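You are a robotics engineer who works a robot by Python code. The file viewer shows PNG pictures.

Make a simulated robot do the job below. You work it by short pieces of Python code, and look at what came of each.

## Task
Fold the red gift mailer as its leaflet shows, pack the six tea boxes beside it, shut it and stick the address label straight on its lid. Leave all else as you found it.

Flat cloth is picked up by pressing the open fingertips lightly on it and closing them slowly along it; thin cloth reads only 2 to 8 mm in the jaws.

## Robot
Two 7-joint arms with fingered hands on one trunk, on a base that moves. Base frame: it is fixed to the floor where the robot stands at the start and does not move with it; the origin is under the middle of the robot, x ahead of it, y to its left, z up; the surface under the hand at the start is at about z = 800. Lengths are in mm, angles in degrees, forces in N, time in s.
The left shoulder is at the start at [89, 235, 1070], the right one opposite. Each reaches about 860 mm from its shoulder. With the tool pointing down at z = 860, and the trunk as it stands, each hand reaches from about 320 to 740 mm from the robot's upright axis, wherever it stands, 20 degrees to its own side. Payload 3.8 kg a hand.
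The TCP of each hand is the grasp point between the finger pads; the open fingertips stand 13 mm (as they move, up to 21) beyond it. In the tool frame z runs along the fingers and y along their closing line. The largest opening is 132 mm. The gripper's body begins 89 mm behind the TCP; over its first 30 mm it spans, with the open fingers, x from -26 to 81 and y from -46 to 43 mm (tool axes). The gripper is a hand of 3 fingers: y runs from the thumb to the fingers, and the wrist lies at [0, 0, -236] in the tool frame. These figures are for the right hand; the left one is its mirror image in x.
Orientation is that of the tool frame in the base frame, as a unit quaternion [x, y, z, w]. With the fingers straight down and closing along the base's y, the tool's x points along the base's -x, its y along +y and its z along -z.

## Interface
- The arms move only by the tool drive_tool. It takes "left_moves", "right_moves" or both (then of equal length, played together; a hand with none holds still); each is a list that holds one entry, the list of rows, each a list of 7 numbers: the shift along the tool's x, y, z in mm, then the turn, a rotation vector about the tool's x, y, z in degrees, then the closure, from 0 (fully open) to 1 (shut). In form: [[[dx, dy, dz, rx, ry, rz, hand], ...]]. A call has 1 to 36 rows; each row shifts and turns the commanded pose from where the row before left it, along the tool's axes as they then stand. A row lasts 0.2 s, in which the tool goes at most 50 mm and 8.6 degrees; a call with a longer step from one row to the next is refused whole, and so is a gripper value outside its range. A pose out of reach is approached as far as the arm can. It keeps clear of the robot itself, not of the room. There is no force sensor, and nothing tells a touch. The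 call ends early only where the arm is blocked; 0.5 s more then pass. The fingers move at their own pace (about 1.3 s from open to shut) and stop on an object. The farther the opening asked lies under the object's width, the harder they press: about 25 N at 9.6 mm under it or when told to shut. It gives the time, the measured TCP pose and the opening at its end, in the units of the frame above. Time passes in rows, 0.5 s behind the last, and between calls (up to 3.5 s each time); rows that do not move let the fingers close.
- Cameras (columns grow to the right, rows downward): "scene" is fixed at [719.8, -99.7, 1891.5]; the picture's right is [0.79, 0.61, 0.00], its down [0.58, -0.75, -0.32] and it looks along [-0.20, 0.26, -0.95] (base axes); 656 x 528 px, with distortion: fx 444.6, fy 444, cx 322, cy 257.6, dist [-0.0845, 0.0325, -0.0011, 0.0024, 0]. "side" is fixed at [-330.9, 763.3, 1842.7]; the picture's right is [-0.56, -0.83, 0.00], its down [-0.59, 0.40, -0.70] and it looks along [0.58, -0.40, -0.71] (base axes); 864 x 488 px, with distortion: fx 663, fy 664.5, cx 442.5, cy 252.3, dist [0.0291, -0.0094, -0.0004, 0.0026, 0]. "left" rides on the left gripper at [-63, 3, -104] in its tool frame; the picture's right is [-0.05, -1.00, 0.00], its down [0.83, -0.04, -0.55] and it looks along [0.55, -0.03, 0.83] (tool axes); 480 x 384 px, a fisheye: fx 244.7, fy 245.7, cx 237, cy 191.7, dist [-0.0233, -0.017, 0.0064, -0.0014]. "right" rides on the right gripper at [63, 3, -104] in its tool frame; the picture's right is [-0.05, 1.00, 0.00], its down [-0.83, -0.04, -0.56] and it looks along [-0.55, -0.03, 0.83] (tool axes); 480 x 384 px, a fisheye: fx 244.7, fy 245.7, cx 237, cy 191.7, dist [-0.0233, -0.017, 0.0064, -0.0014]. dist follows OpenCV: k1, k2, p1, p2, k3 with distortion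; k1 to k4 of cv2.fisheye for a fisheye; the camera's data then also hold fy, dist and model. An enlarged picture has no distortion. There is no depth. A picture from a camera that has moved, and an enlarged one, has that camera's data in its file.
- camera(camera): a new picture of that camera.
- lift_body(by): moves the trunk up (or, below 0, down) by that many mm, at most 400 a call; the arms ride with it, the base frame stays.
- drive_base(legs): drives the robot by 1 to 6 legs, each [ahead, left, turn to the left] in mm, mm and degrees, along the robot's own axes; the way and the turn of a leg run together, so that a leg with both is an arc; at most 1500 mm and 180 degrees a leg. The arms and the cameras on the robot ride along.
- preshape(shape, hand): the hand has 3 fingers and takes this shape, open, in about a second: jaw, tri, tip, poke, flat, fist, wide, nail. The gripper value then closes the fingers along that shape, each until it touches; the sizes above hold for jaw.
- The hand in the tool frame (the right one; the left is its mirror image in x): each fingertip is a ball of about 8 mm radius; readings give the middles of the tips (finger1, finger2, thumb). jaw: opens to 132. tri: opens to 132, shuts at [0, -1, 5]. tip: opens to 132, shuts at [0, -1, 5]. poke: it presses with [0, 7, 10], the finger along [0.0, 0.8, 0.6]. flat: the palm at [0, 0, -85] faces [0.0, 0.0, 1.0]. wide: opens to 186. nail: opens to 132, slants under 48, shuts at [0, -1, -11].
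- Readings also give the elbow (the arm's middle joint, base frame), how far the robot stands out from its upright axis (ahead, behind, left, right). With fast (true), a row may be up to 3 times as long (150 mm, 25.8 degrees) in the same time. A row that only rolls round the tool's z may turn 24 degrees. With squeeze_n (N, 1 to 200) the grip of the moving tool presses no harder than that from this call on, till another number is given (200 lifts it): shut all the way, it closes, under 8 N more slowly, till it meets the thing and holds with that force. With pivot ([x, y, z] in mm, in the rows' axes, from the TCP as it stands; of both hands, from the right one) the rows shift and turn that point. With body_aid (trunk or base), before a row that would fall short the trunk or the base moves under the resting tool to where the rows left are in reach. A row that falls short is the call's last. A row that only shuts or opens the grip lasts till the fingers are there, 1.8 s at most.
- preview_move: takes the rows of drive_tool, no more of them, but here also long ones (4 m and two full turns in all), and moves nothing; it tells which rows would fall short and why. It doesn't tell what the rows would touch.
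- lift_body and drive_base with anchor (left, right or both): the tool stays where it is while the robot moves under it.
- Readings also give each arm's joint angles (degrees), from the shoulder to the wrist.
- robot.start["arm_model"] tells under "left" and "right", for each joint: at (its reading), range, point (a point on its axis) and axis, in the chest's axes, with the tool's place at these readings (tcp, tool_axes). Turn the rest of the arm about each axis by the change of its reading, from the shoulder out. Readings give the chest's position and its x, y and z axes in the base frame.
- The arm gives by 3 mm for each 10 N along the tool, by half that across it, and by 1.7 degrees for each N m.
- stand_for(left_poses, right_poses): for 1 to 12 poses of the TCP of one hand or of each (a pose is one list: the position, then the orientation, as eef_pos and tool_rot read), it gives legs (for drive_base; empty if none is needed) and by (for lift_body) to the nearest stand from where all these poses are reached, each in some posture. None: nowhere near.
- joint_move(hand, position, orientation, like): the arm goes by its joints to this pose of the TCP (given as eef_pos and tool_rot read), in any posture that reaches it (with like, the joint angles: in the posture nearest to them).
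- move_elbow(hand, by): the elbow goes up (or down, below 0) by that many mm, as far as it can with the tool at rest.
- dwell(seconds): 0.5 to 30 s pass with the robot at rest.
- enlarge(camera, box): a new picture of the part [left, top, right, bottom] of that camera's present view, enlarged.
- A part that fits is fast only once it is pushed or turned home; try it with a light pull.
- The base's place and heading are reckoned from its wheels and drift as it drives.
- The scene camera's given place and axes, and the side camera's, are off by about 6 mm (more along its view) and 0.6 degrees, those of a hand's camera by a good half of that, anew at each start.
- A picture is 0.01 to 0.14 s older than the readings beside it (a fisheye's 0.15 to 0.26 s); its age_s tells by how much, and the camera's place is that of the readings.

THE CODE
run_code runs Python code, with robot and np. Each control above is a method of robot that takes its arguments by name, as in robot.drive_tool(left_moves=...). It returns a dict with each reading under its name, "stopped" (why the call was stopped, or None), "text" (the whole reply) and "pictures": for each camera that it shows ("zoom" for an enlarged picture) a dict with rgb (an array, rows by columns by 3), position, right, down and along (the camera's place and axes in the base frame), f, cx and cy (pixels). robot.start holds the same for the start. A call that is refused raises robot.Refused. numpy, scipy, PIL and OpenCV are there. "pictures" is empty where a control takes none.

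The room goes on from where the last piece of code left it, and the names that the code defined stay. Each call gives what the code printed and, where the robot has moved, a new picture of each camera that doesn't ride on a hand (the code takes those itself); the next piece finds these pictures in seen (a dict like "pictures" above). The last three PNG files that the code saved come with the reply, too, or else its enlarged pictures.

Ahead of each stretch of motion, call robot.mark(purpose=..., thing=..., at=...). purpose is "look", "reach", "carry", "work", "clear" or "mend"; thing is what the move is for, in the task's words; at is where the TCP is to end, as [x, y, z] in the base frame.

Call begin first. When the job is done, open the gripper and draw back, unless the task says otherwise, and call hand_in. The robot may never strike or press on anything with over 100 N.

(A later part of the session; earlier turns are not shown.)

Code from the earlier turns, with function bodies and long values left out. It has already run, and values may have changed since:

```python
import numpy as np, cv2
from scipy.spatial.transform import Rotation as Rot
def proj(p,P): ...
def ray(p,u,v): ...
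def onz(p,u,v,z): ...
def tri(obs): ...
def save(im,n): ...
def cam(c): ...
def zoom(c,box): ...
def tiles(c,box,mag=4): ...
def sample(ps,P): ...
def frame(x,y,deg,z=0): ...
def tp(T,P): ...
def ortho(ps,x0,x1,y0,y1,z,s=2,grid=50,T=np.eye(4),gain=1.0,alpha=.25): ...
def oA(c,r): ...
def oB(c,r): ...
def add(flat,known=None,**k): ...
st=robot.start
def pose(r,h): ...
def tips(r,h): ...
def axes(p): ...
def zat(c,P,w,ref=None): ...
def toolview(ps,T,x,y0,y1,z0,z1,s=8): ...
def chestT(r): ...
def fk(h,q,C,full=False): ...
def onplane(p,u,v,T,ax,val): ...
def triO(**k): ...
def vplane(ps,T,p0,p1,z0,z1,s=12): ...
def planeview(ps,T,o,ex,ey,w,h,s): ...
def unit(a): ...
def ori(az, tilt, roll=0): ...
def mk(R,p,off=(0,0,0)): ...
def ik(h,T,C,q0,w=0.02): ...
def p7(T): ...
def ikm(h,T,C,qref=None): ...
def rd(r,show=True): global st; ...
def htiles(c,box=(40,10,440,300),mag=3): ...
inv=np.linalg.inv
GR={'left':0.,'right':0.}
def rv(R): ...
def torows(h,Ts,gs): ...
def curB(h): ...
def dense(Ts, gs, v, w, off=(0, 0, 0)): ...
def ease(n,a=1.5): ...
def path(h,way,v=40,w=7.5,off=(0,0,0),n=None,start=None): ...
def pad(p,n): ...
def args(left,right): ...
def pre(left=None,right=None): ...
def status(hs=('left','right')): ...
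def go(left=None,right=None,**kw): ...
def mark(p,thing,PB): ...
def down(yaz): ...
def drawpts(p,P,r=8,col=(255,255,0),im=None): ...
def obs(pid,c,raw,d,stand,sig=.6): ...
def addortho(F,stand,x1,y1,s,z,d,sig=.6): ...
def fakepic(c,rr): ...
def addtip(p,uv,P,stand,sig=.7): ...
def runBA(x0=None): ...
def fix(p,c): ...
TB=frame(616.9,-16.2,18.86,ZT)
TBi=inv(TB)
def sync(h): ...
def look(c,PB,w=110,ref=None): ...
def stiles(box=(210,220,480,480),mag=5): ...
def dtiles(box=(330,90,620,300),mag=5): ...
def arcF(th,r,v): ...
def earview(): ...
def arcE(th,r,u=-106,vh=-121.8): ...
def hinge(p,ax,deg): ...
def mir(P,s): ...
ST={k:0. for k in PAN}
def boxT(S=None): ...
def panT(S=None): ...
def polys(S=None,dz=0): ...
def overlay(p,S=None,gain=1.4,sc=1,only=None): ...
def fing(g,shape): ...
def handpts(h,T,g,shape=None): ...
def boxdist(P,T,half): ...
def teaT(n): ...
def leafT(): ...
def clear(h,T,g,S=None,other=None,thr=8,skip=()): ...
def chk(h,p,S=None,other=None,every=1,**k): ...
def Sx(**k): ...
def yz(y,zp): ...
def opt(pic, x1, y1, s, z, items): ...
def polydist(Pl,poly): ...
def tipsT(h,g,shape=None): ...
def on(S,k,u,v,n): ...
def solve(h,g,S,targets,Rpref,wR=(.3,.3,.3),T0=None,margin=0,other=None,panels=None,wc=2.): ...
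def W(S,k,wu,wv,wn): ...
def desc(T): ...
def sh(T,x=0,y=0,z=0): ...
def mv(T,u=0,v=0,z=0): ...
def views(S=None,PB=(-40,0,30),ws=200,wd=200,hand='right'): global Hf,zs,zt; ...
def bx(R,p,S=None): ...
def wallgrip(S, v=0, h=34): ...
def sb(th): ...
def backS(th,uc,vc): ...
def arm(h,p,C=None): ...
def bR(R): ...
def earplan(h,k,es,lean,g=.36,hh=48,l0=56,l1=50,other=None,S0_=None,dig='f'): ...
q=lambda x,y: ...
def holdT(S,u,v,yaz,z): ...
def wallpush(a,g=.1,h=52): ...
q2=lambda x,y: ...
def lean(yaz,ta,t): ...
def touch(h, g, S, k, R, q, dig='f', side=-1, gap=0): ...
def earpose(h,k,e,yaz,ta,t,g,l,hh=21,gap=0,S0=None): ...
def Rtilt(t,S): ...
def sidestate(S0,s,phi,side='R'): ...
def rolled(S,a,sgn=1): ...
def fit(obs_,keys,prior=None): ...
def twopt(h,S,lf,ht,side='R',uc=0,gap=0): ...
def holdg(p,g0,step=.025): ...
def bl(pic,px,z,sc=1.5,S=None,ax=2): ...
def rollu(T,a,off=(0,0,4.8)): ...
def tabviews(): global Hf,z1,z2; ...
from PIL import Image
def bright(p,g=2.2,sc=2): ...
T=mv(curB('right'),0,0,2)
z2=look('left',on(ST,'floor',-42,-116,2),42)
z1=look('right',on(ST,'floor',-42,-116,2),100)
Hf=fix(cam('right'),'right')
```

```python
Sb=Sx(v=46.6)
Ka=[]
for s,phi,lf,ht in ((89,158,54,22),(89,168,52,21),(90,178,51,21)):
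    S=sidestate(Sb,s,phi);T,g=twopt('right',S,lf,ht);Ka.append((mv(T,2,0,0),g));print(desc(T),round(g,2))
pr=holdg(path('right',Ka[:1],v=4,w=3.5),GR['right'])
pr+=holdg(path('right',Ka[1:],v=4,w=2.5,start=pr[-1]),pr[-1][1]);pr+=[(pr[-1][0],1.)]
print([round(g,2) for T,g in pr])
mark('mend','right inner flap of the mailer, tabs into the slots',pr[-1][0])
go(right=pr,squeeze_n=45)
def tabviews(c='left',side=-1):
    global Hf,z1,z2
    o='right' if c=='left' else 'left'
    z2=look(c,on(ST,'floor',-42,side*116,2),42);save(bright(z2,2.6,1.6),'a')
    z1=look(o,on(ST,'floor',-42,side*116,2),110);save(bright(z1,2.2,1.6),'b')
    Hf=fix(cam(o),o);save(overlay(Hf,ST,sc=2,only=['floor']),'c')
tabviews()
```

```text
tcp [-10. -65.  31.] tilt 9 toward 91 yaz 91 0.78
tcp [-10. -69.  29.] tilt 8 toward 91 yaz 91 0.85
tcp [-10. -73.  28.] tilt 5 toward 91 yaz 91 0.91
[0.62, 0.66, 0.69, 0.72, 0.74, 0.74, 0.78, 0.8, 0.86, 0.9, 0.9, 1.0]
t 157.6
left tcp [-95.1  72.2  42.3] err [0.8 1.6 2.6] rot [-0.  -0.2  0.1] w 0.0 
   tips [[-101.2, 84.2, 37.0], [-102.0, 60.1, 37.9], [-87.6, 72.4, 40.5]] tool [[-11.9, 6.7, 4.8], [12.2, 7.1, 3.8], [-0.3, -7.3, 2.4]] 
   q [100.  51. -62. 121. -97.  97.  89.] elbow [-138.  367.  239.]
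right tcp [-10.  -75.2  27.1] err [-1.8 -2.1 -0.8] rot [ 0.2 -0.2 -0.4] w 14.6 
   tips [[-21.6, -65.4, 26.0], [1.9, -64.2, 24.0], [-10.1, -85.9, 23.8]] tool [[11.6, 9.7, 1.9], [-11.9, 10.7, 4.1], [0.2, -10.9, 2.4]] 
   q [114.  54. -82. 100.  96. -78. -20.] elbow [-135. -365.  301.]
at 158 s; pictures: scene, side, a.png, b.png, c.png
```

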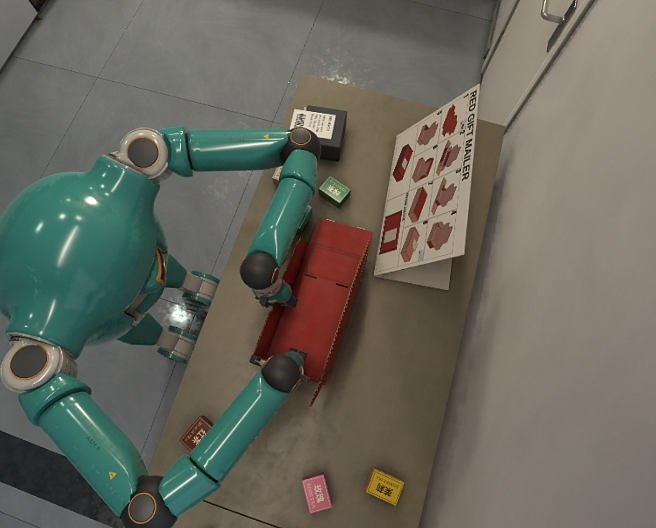

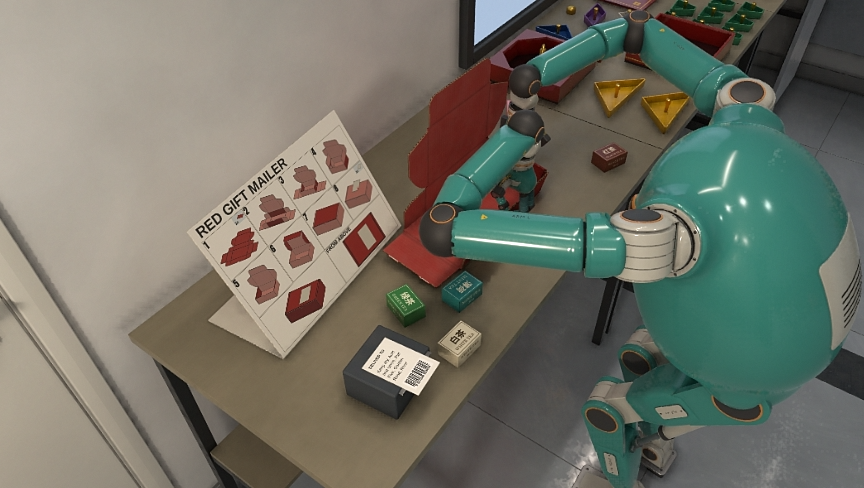

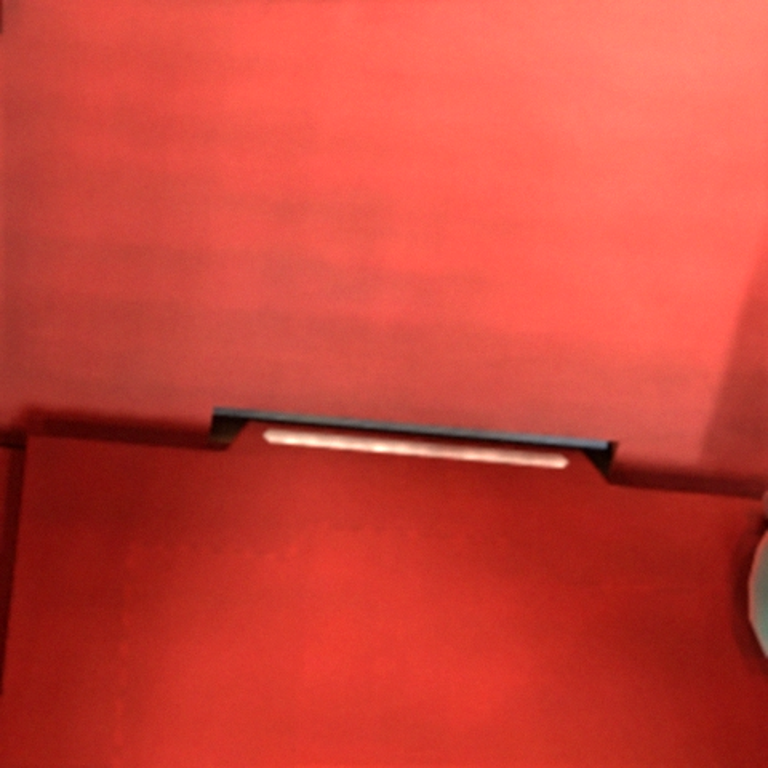

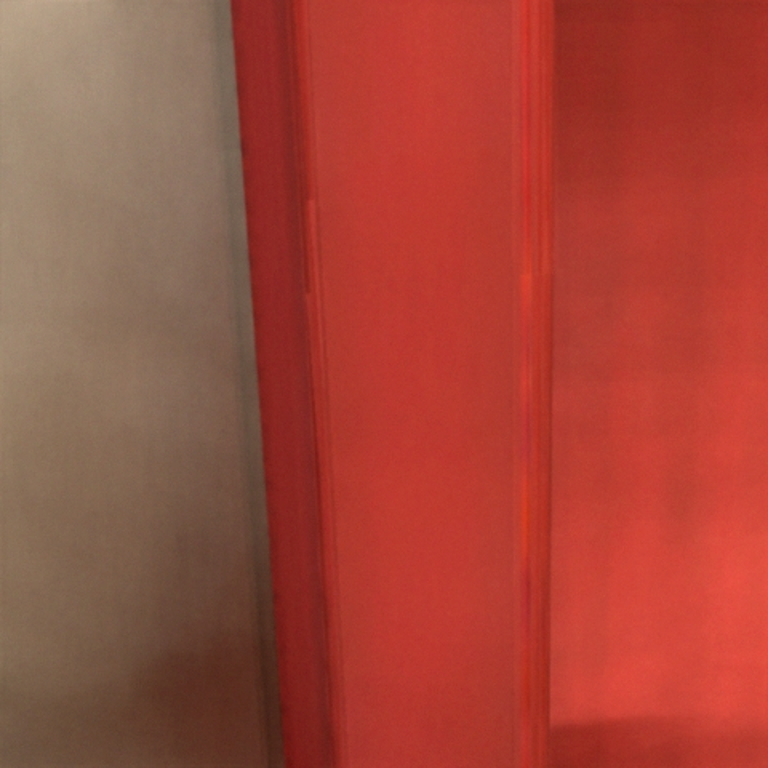

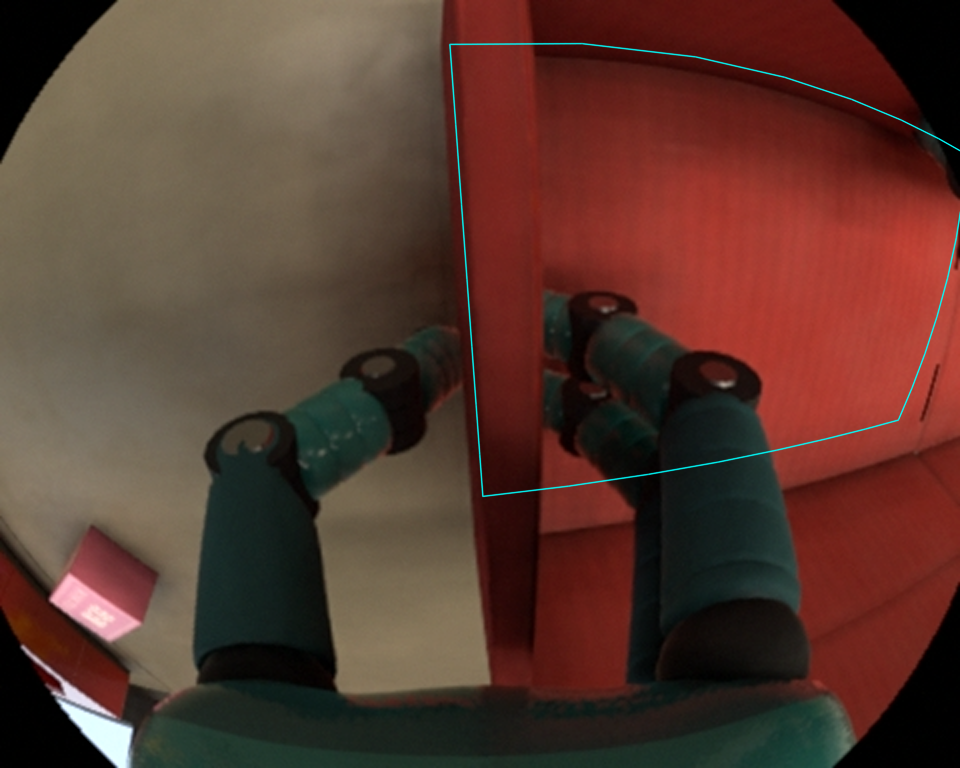

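```python
T=mv(curB('right'),0,1,-11)
go(right=path('right',[T],v=4))
T2=mv(rollu(T,-5),0,0,-3)
go(right=path('right',[T2],v=1.5,w=1.5,n=4)+[(T2,1.)],squeeze_n=15)
tabviews()
```

```text
t 158.9
left tcp [-94.3  72.8  42.2] err [1.6 2.2 2.5] rot [-0.  -0.2  0.1] w 0.0 
   tips [[-100.4, 84.8, 37.0], [-101.6, 61.5, 37.7], [-86.9, 73.0, 40.4]] tool [[-11.9, 6.7, 4.7], [11.4, 7.4, 3.9], [-0.3, -7.3, 2.4]] 
   q [100.  51. -62. 121. -97.  98.  89.] elbow [-142.  366.  243.]
right tcp [ -8.7 -72.6  17. ] err [-0.6 -0.5  0.1] rot [ 0.2 -0.  -0.4] w 13.3 
   tips [[-20.4, -62.8, 15.9], [3.4, -62.6, 13.5], [-8.9, -83.2, 13.7]] tool [[11.6, 9.7, 1.9], [-12.2, 9.6, 4.3], [0.2, -10.9, 2.4]] 
   q [113.  53. -82. 100.  95. -77. -20.] elbow [-133. -363.  297.]
t 160.2
left tcp [-94.3  72.8  42.3] err [1.6 2.2 2.6] rot [-0.  -0.2  0.1] w 0.0 
   tips [[-100.4, 84.8, 37.1], [-101.6, 61.5, 37.8], [-87.2, 72.3, 39.1]] tool [[-11.9, 6.7, 4.7], [11.4, 7.4, 3.9], [0.4, -6.9, 3.8]] 
   q [ 99.  51. -62. 121. -98.  97.  89.] elbow [-138.  370.  244.]
right tcp [ -7.6 -72.4  15.8] err [ 0.5 -0.7  1.9] rot [ 0.1  0.  -0.3] w 12.7 
   tips [[-19.3, -62.8, 13.9], [4.5, -62.8, 11.5], [-6.9, -83.9, 14.2]] tool [[11.6, 9.7, 1.9], [-12.2, 9.6, 4.3], [-0.7, -11.5, 1.6]] 
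   q [114.  50. -85.  97.  94. -80. -18.] elbow [-128. -342.  299.]
at 160 s; pictures: scene, side, a.png, b.png, c.png
```

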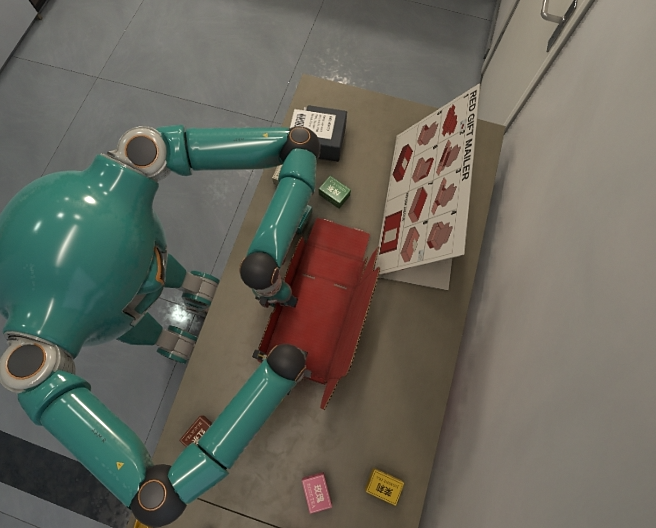

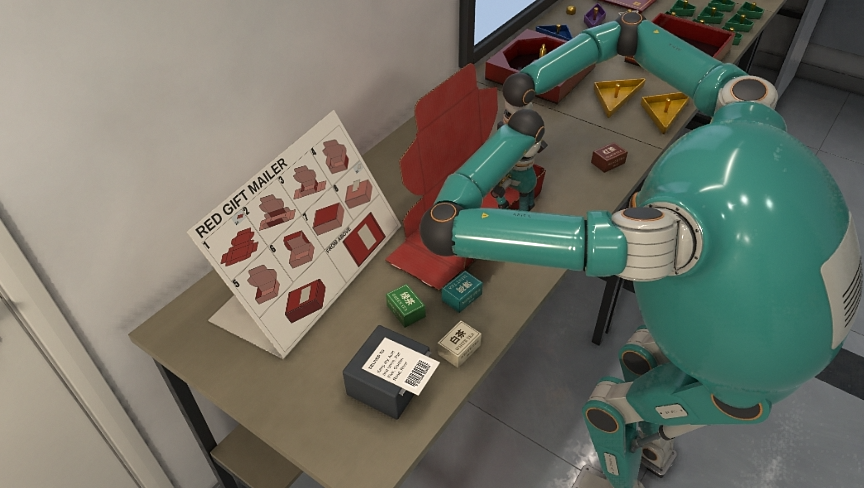

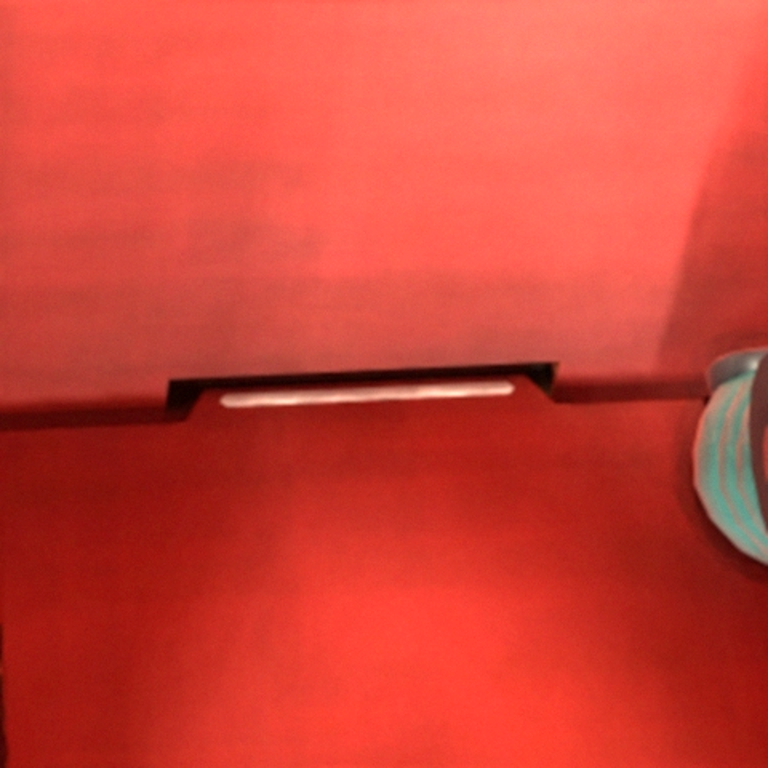

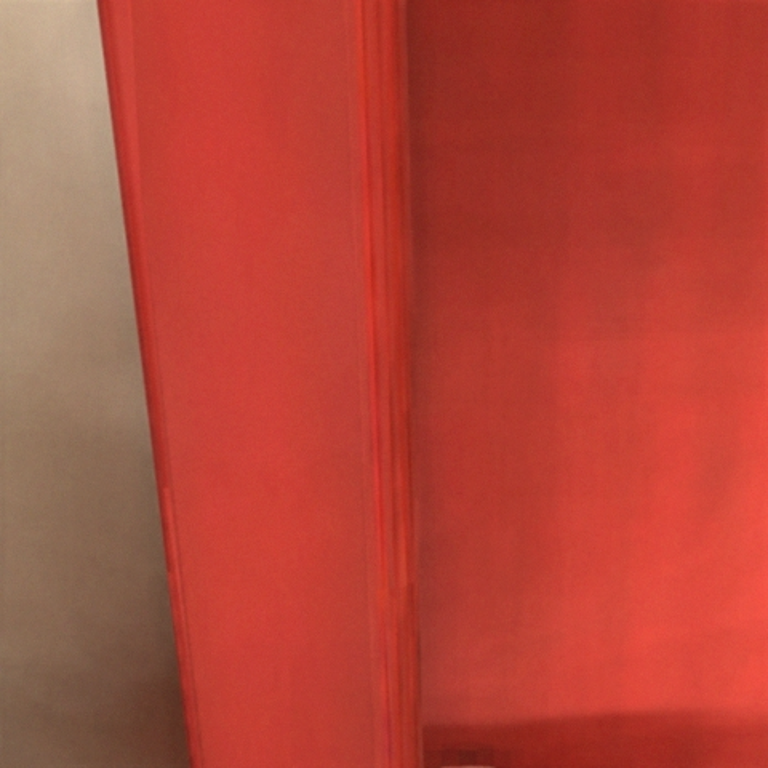

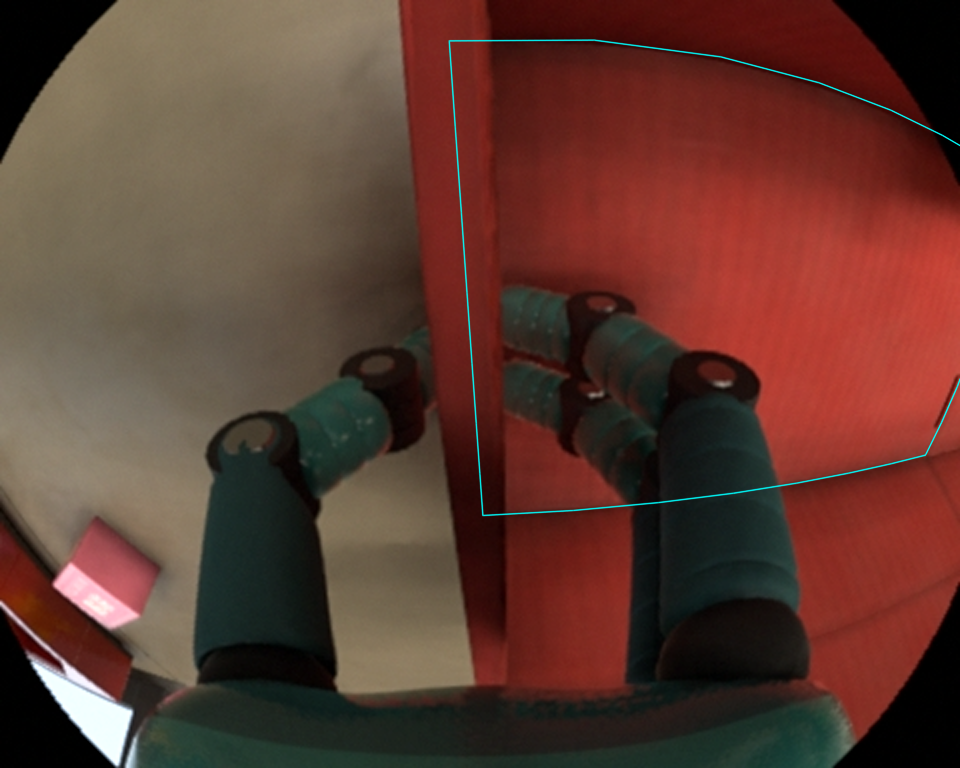

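```python
T3=mv(rollu(curB('right'),-2),0,0,-1.5)
go(right=[(T3,1.)]*3,squeeze_n=8)
tabviews()
```

```text
t 161.3
left tcp [-94.5  72.7  42.2] err [1.4 2.1 2.5] rot [-0.  -0.2  0.1] w 0.0 
   tips [[-100.6, 84.7, 37.0], [-101.7, 61.5, 37.7], [-87.3, 72.2, 39.0]] tool [[-11.9, 6.7, 4.7], [11.4, 7.4, 3.9], [0.4, -6.9, 3.8]] 
   q [ 99.  51. -62. 121. -98.  97.  89.] elbow [-138.  370.  244.]
right tcp [ -9.  -72.7  14.4] err [-0.8 -1.2  2. ] rot [ 0.1 -0.1 -0.3] w 12.9 
   tips [[-20.6, -63.1, 12.1], [2.4, -62.6, 9.1], [-8.6, -86.0, 11.7]] tool [[11.6, 9.7, 1.9], [-11.4, 10.2, 4.9], [-0.3, -13.2, 3.2]] 
   q [114.  48. -85.  97.  93. -81. -17.] elbow [-125. -335.  303.]
at 161 s; pictures: scene, side, a.png, b.png, c.png
```

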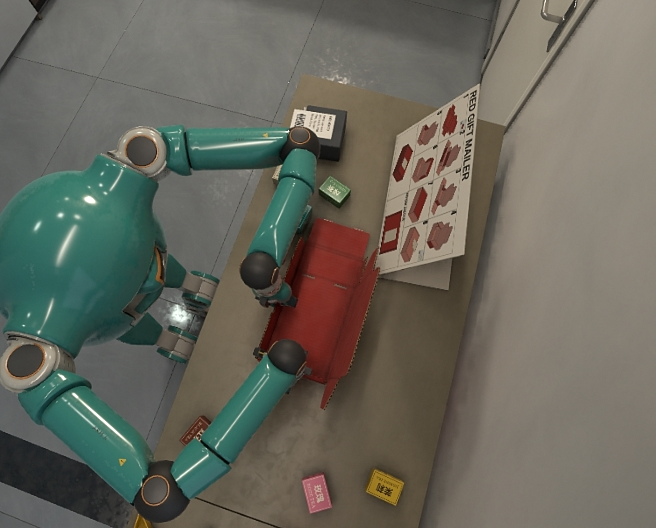

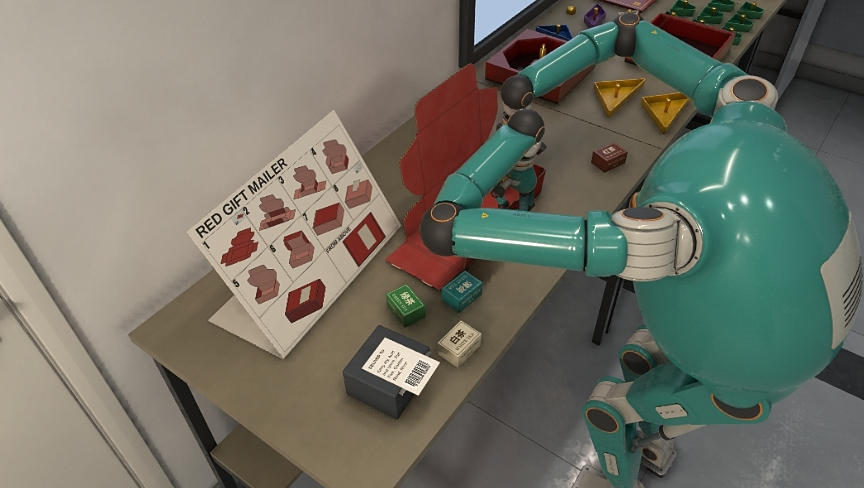

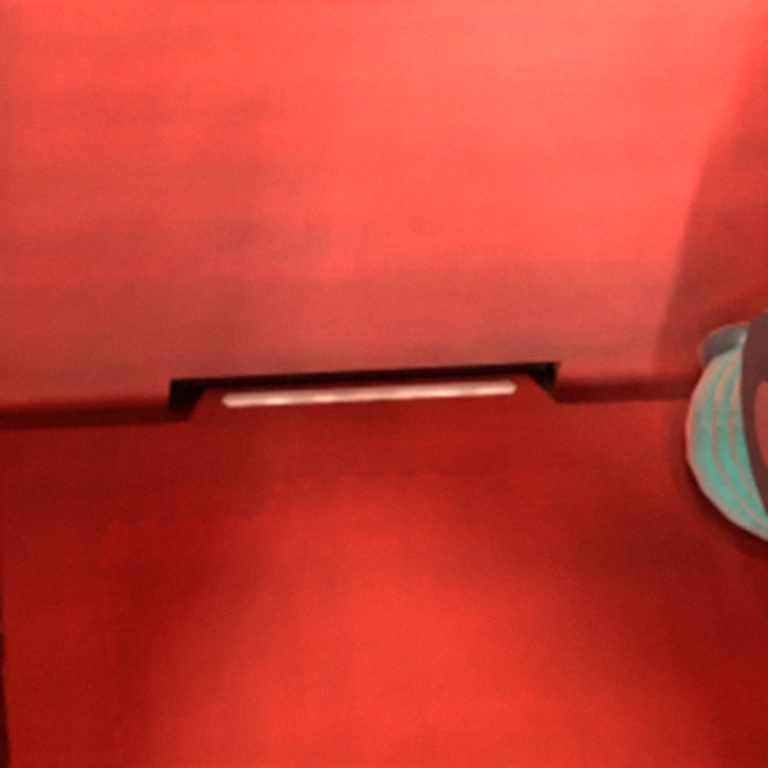

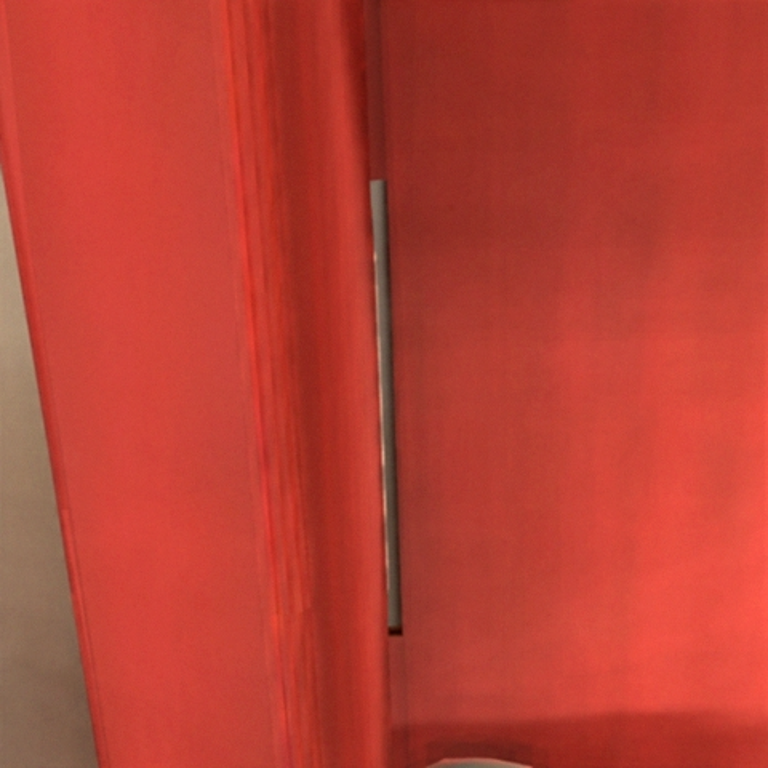

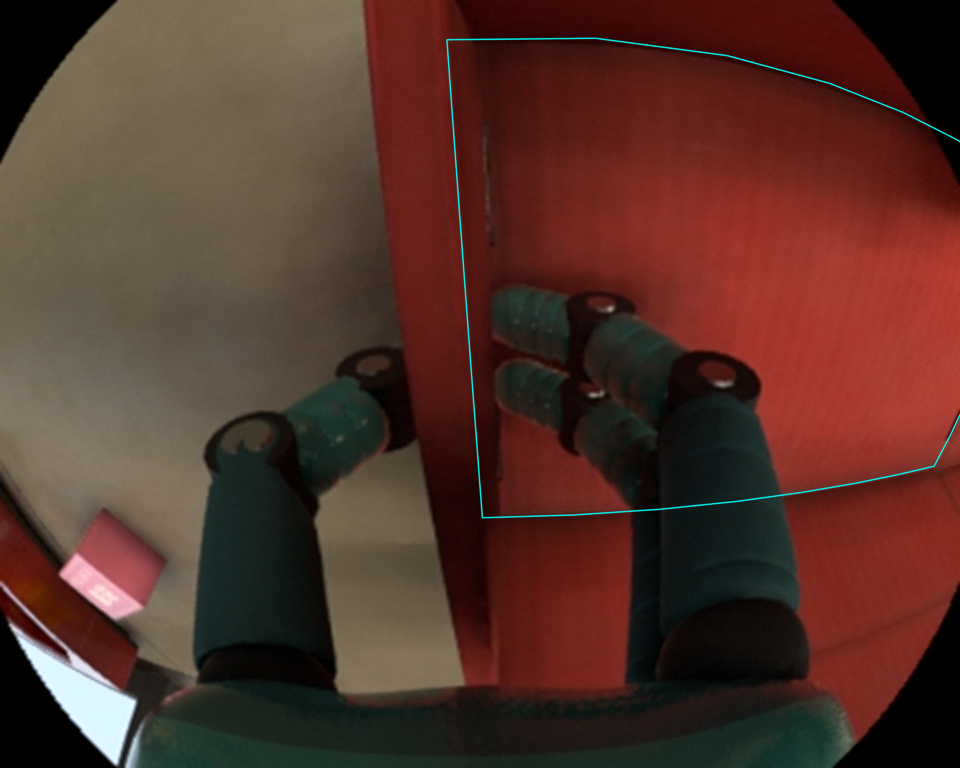

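```python
T3=curB('right')
go(right=[(T3,.86),(T3,.86),(T3,.86)])
tabviews()
```

```text
t 162.8
left tcp [-94.6  72.7  42.2] err [1.3 2.1 2.5] rot [-0.  -0.2  0.1] w 0.0 
   tips [[-100.7, 84.7, 37.0], [-101.8, 61.4, 37.7], [-87.4, 72.2, 39.0]] tool [[-11.9, 6.7, 4.7], [11.4, 7.4, 3.9], [0.4, -6.9, 3.8]] 
   q [ 99.  51. -62. 121. -98.  97.  89.] elbow [-138.  370.  244.]
right tcp [ -9.4 -72.3  13. ] err [-1.2 -0.7  0.6] rot [ 0.1 -0.1 -0.3] w 16.6 
   tips [[-21.2, -61.1, 9.5], [2.1, -60.8, 8.8], [-10.1, -88.4, 9.8]] tool [[11.8, 11.3, 3.0], [-11.5, 11.6, 3.8], [0.8, -16.0, 3.8]] 
   q [114.  48. -85.  97.  93. -81. -17.] elbow [-124. -336.  299.]
at 163 s; pictures: scene, side, a.png, b.png, c.png
```

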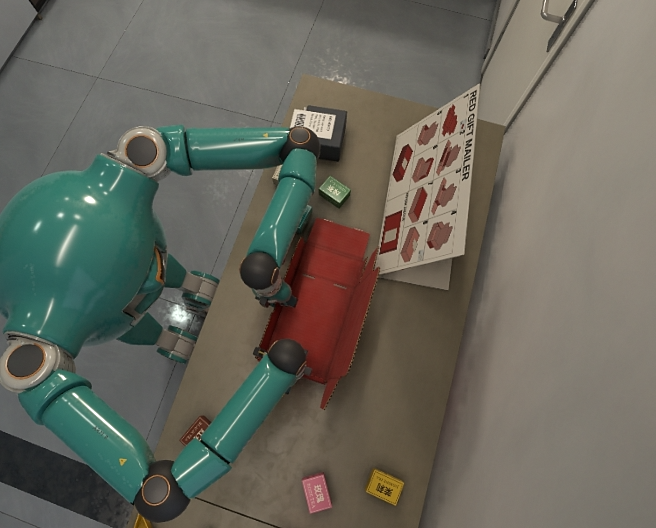

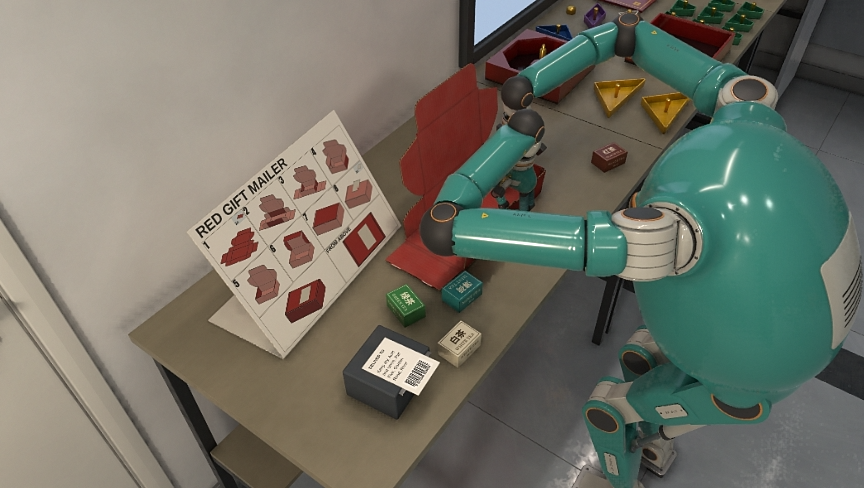

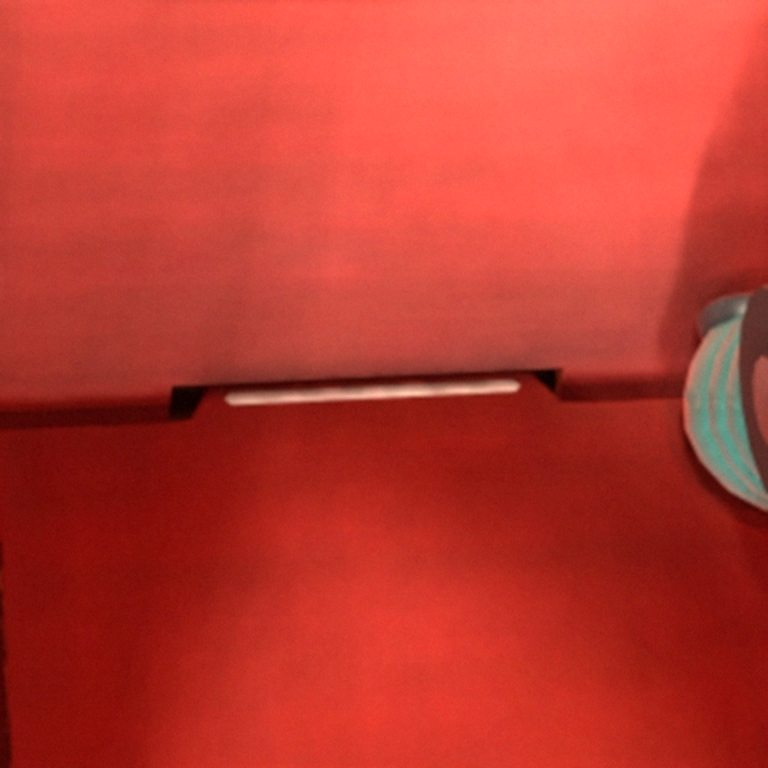

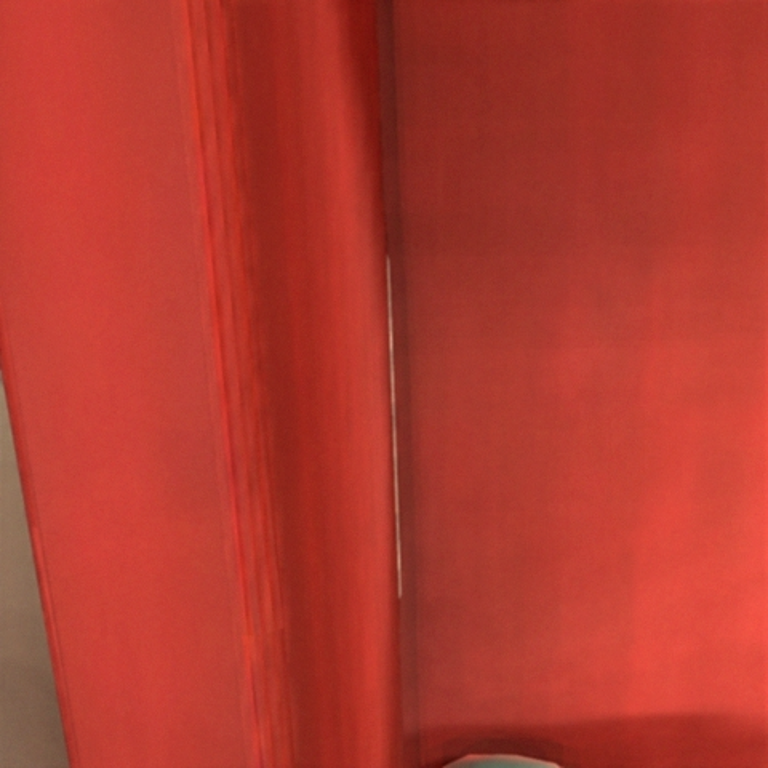

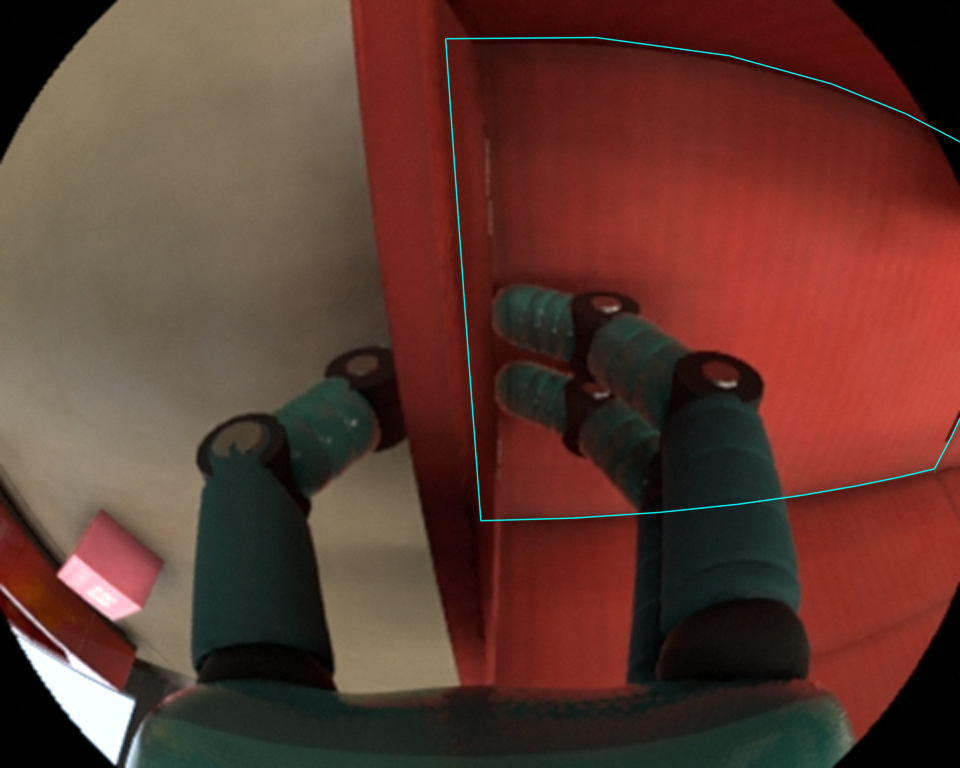

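```python
ST.update(u=-11,v=47.2)
Rn=(TBi@pose(st,'right'),.92)
for az,t,uu in ((-80,50,50),(-70,48,50),(-70,42,52),(-60,45,54),(-75,38,54)):
    T=mk(bR(ori(az,t)),on(ST,'floor',uu,-117.5,84),[0,0,3])
    c=clear('left',T,1.,ST,other=Rn,thr=14,skip=('TR','IR','SR','eBR'))
    print(az,t,c,[q_.round() for q_ in ikm('left',TB@T,chestT(st))])
```

```text
-80 50 {'other:f1d': 6.1, 'other:f1m': -7.5, 'other:f1p': -10.4, 'other:f2m': 8.6, 'other:f2p': 1.9, 'other:thm': 9.2, 'other:thp': 12.6, 'other:palm': 8.9} [array([ 83.,  41., -41.,  96., -97.,  62., 160.])]
-70 48 {'other:f1d': 6.1, 'other:f1m': -8.2, 'other:f1p': -15.7, 'other:f2m': 7.6, 'other:f2p': -0.4, 'other:thd': 13.6, 'other:thm': 1.8, 'other:thp': 4.3, 'other:palm': -1.7, 'other:cam': 5.0} [array([ 136.,   51., -118.,  103.,  -62.,    9.,  171.])]
-70 42 {'other:f1d': 8.4, 'other:f1m': -4.6, 'other:f1p': -17.6, 'other:f2m': 8.4, 'other:f2p': -3.0, 'other:thm': 4.2, 'other:thp': 6.1, 'other:palm': -7.2, 'other:wrist': 5.6, 'other:cam': -5.1} [array([ 137.,   48., -117.,  100.,  -60.,   17.,  171.])]
-60 45 {'other:f1d': 10.5, 'other:f1m': -3.4, 'other:f1p': -20.6, 'other:f2m': 8.7, 'other:f2p': -1.8, 'other:thm': -2.7, 'other:thp': -1.8, 'other:palm': -12.2, 'other:wrist': 1.9, 'other:cam': -8.0} [array([  88.,   42.,  -48.,  105., -117.,   64., -164.]), array([  70.,   11.,  -13.,  104., -141.,   95.,  171.])]
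-75 38 {'other:f1d': 10.3, 'other:f1m': -1.7, 'other:f1p': -16.3, 'other:f2m': 10.3, 'other:f2p': -2.5, 'other:thm': 9.6, 'other:thp': 12.1, 'other:palm': -7.0, 'other:wrist': 4.3, 'other:cam': -8.5} [array([120.,  50., -90.,  94., -75.,  40., 171.])]
at 163 s; pictures: none, as the robot has not moved
```

```python
Ra=TBi@pose(st,'right')
def Rlean(a,p,dz):
    c=tp(Ra,[0,11,4]);R=Rot.from_rotvec([0,-np.radians(p),0]).as_matrix()@Rot.from_rotvec([np.radians(a),0,0]).as_matrix()@Ra[:3,:3]
    return mk(R,c+[0,0,dz],[0,11,4])
for a,p in ((16,0),(22,0),(16,8),(22,6)):
    Rn=(Rlean(a,p,6),.92);print(a,p,desc(Rn[0]),clear('right',Rn[0],.92,sidestate(ST,90,180),thr=4,skip=('eFR','eBR')))
    for az,t,uu in ((-80,45,52),(-78,35,54),(-75,28,54)):
        T=mk(bR(ori(az,t)),on(ST,'floor',uu,-117.5,84),[0,0,3])
        c=clear('left',T,1.,ST,other=Rn,thr=9,skip=('TR','IR','SR','eBR'))
        print('   ',az,t,c,[q_.round() for q_ in ikm('left',TB@T,chestT(st))])
z4=look('right',on(ST,'floor',76,-120,70),50);save(bright(z4,2.2,1.6),'a')
z3=look('right',on(ST,'floor',-76,-120,72),110);save(bright(z3,2.2,1.6),'b')
```

```text
16 0 tcp [ -9. -73.  16.] tilt 14 toward 90 yaz 90 {'table:thtip': 0.9, 'floor:thtip': 3.4, 'SR:thtip': -0.9, 'SR:thd': 0.8, 'IR:f1tip': 1.4, 'IR:f1d': -1.4, 'IR:f1m': -2.5, 'IR:f2tip': 1.2, 'IR:f2d': -1.5, 'IR:f2m': -2.7}
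    -80 45 {'other:f1d': 6.6, 'other:f1m': 3.5, 'other:f1p': 4.5} [array([ 87.,  41., -44.,  94., -97.,  65., 162.])]
    -78 35 {'other:f1m': 4.8, 'other:f1p': 4.7} [array([ 95.,  39., -50.,  91., -98.,  72., 169.])]
    -75 28 {'other:f1m': 5.3, 'other:f1p': 3.4} [array([126.,  45., -94.,  88., -71.,  49., 171.])]
22 0 tcp [ -9. -73.  15.] tilt 20 toward 90 yaz 90 {'table:thtip': -1.5, 'table:thd': 3.2, 'floor:thtip': 1.4, 'SR:f1m': 3.3, 'SR:f2m': 3.2, 'SR:thtip': -1.8, 'SR:thd': 0.5, 'TR:f1p': 0.4, 'TR:f2p': 0.3, 'IR:f1tip': 1.4, 'IR:f1d': -3.1, 'IR:f1m': -4.9, 'IR:f1p': -0.5, 'IR:f2tip': 1.3, 'IR:f2d': -3.3, 'IR:f2m': -5.0, 'IR:f2p': -0.6}
    -80 45 {'other:f1d': 6.6, 'other:f1m': 6.6} [array([ 87.,  41., -44.,  94., -97.,  65., 162.])]
    -78 35 {'other:f1d': 8.9, 'other:f1m': 8.4} [array([ 95.,  39., -50.,  91., -98.,  72., 169.])]
    -75 28 {'other:f1m': 7.9} [array([126.,  45., -94.,  88., -71.,  49., 171.])]
16 8 tcp [-10. -73.  16.] tilt 16 toward 60 yaz 92 {'table:thtip': 1.0, 'floor:f1tip': 3.6, 'floor:thtip': 3.5, 'SR:thtip': -0.9, 'SR:thd': 0.8, 'IR:f1tip': 1.4, 'IR:f1d': -1.4, 'IR:f1m': -2.5, 'IR:f2tip': 1.2, 'IR:f2d': -1.5, 'IR:f2m': -2.6}
    -80 45 {} [array([ 87.,  41., -44.,  94., -97.,  65., 162.])]
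    -78 35 {} [array([ 95.,  39., -50.,  91., -98.,  72., 169.])]
    -75 28 {} [array([126.,  45., -94.,  88., -71.,  49., 171.])]
22 6 tcp [ -9. -73.  15.] tilt 21 toward 74 yaz 92 {'table:thtip': -1.5, 'table:thd': 3.2, 'floor:thtip': 1.5, 'SR:f1m': 3.4, 'SR:f2m': 3.2, 'SR:thtip': -1.8, 'SR:thd': 0.5, 'TR:f1p': -0.2, 'TR:f2p': 0.7, 'IR:f1tip': 1.4, 'IR:f1d': -3.1, 'IR:f1m': -4.8, 'IR:f1p': -1.3, 'IR:f2tip': 1.3, 'IR:f2d': -3.3, 'IR:f2m': -5.0, 'IR:f2p': 0.0}
    -80 45 {} [array([ 87.,  41., -44.,  94., -97.,  65., 162.])]
    -78 35 {} [array([ 95.,  39., -50.,  91., -98.,  72., 169.])]
    -75 28 {} [array([126.,  45., -94.,  88., -71.,  49., 171.])]
at 163 s; pictures: a.png, b.png
```

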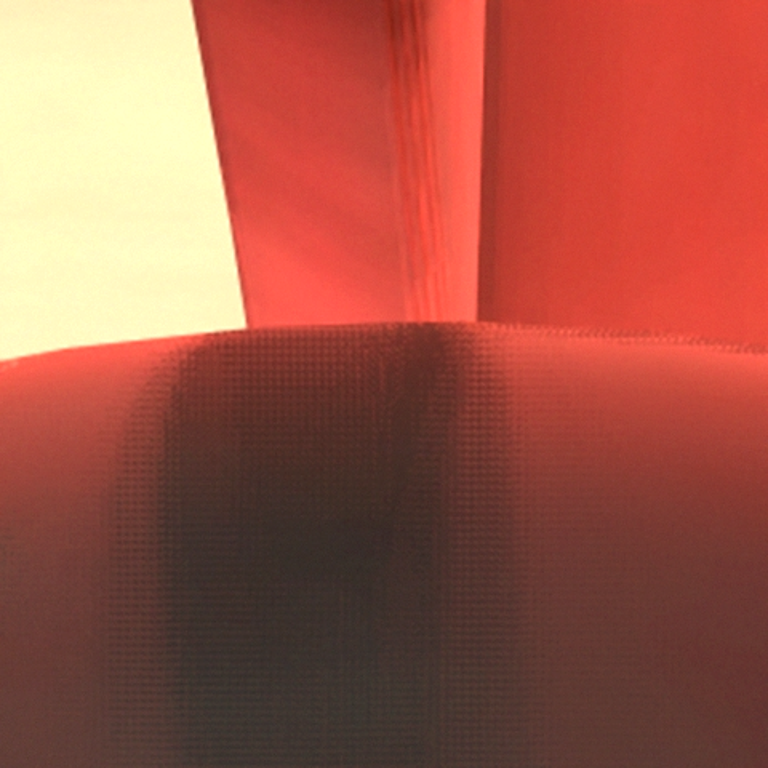

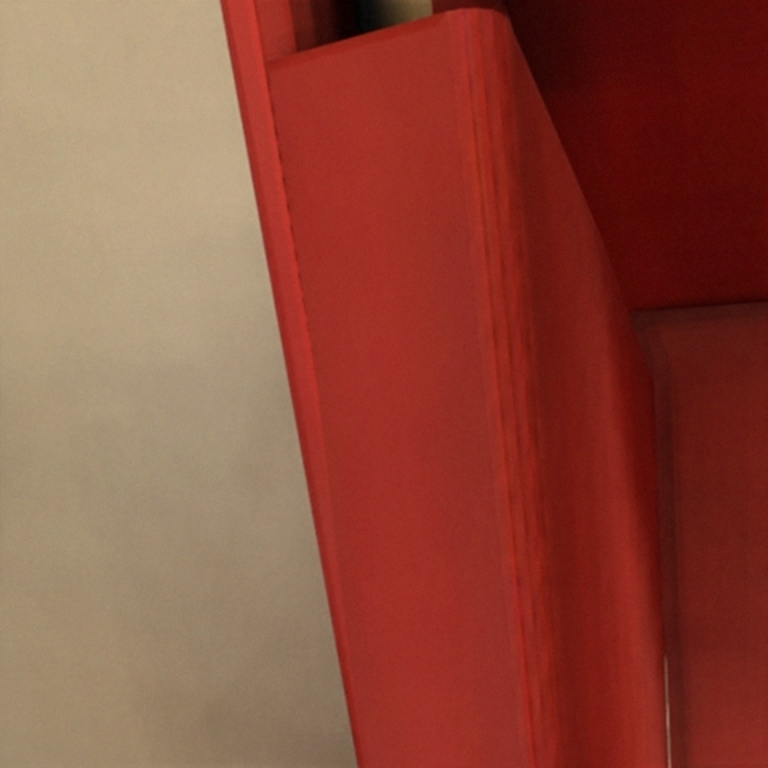

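```python
def rayb(pic,px,sc):
    d=ray(pic,(px[0]+.5)/sc-.5,(px[1]+.5)/sc-.5);Ti=inv(TB@boxT());return tp(Ti,pic['position']),Ti[:3,:3]@d
o,d1=rayb(z3,(270,68),1.6);_,d2=rayb(z3,(452,12),1.6)
P1=o+d1*(73.8-o[2])/d1[2];P2=o+d2*(P1[0]-o[0])/d2[0];print(o,P1,P2,np.linalg.norm(P2-P1))
for px in ((640,310),(768,301),(660,690),(235,60)):
    _,d=rayb(z3,px,1.6);print(px,o+d*(0-o[2])/d[2],o+d*(73-o[2])/d[2])
z5=look('side',on(ST,'floor',-76,-120,70),40);save(bright(z5,2,1.2),'a')
z6=look('scene',on(ST,'floor',76,-120,70),40);save(bright(z6,2,1.5),'b')
z7=look('left',on(ST,'floor',-60,-118,70),50);save(bright(z7,2.4,1.5),'c')
```

```text
[ -65.4 -112.   120.7] [ -76.2 -123.5   73.8] [ -76.2 -117.8   76.9] 6.526623692185285
(640, 310) [ -77.9 -115.3    0. ] [ -70.3 -113.3   73. ]
(768, 301) [ -77.9 -105.2    0. ] [ -70.3 -109.3   73. ]
(660, 690) [ -50.9 -114.9    0. ] [ -59.7 -113.1   73. ]
(235, 60) [ -93.8 -144.1    0. ] [ -76.6 -124.7   73. ]
at 163 s; pictures: a.png, b.png, c.png
```

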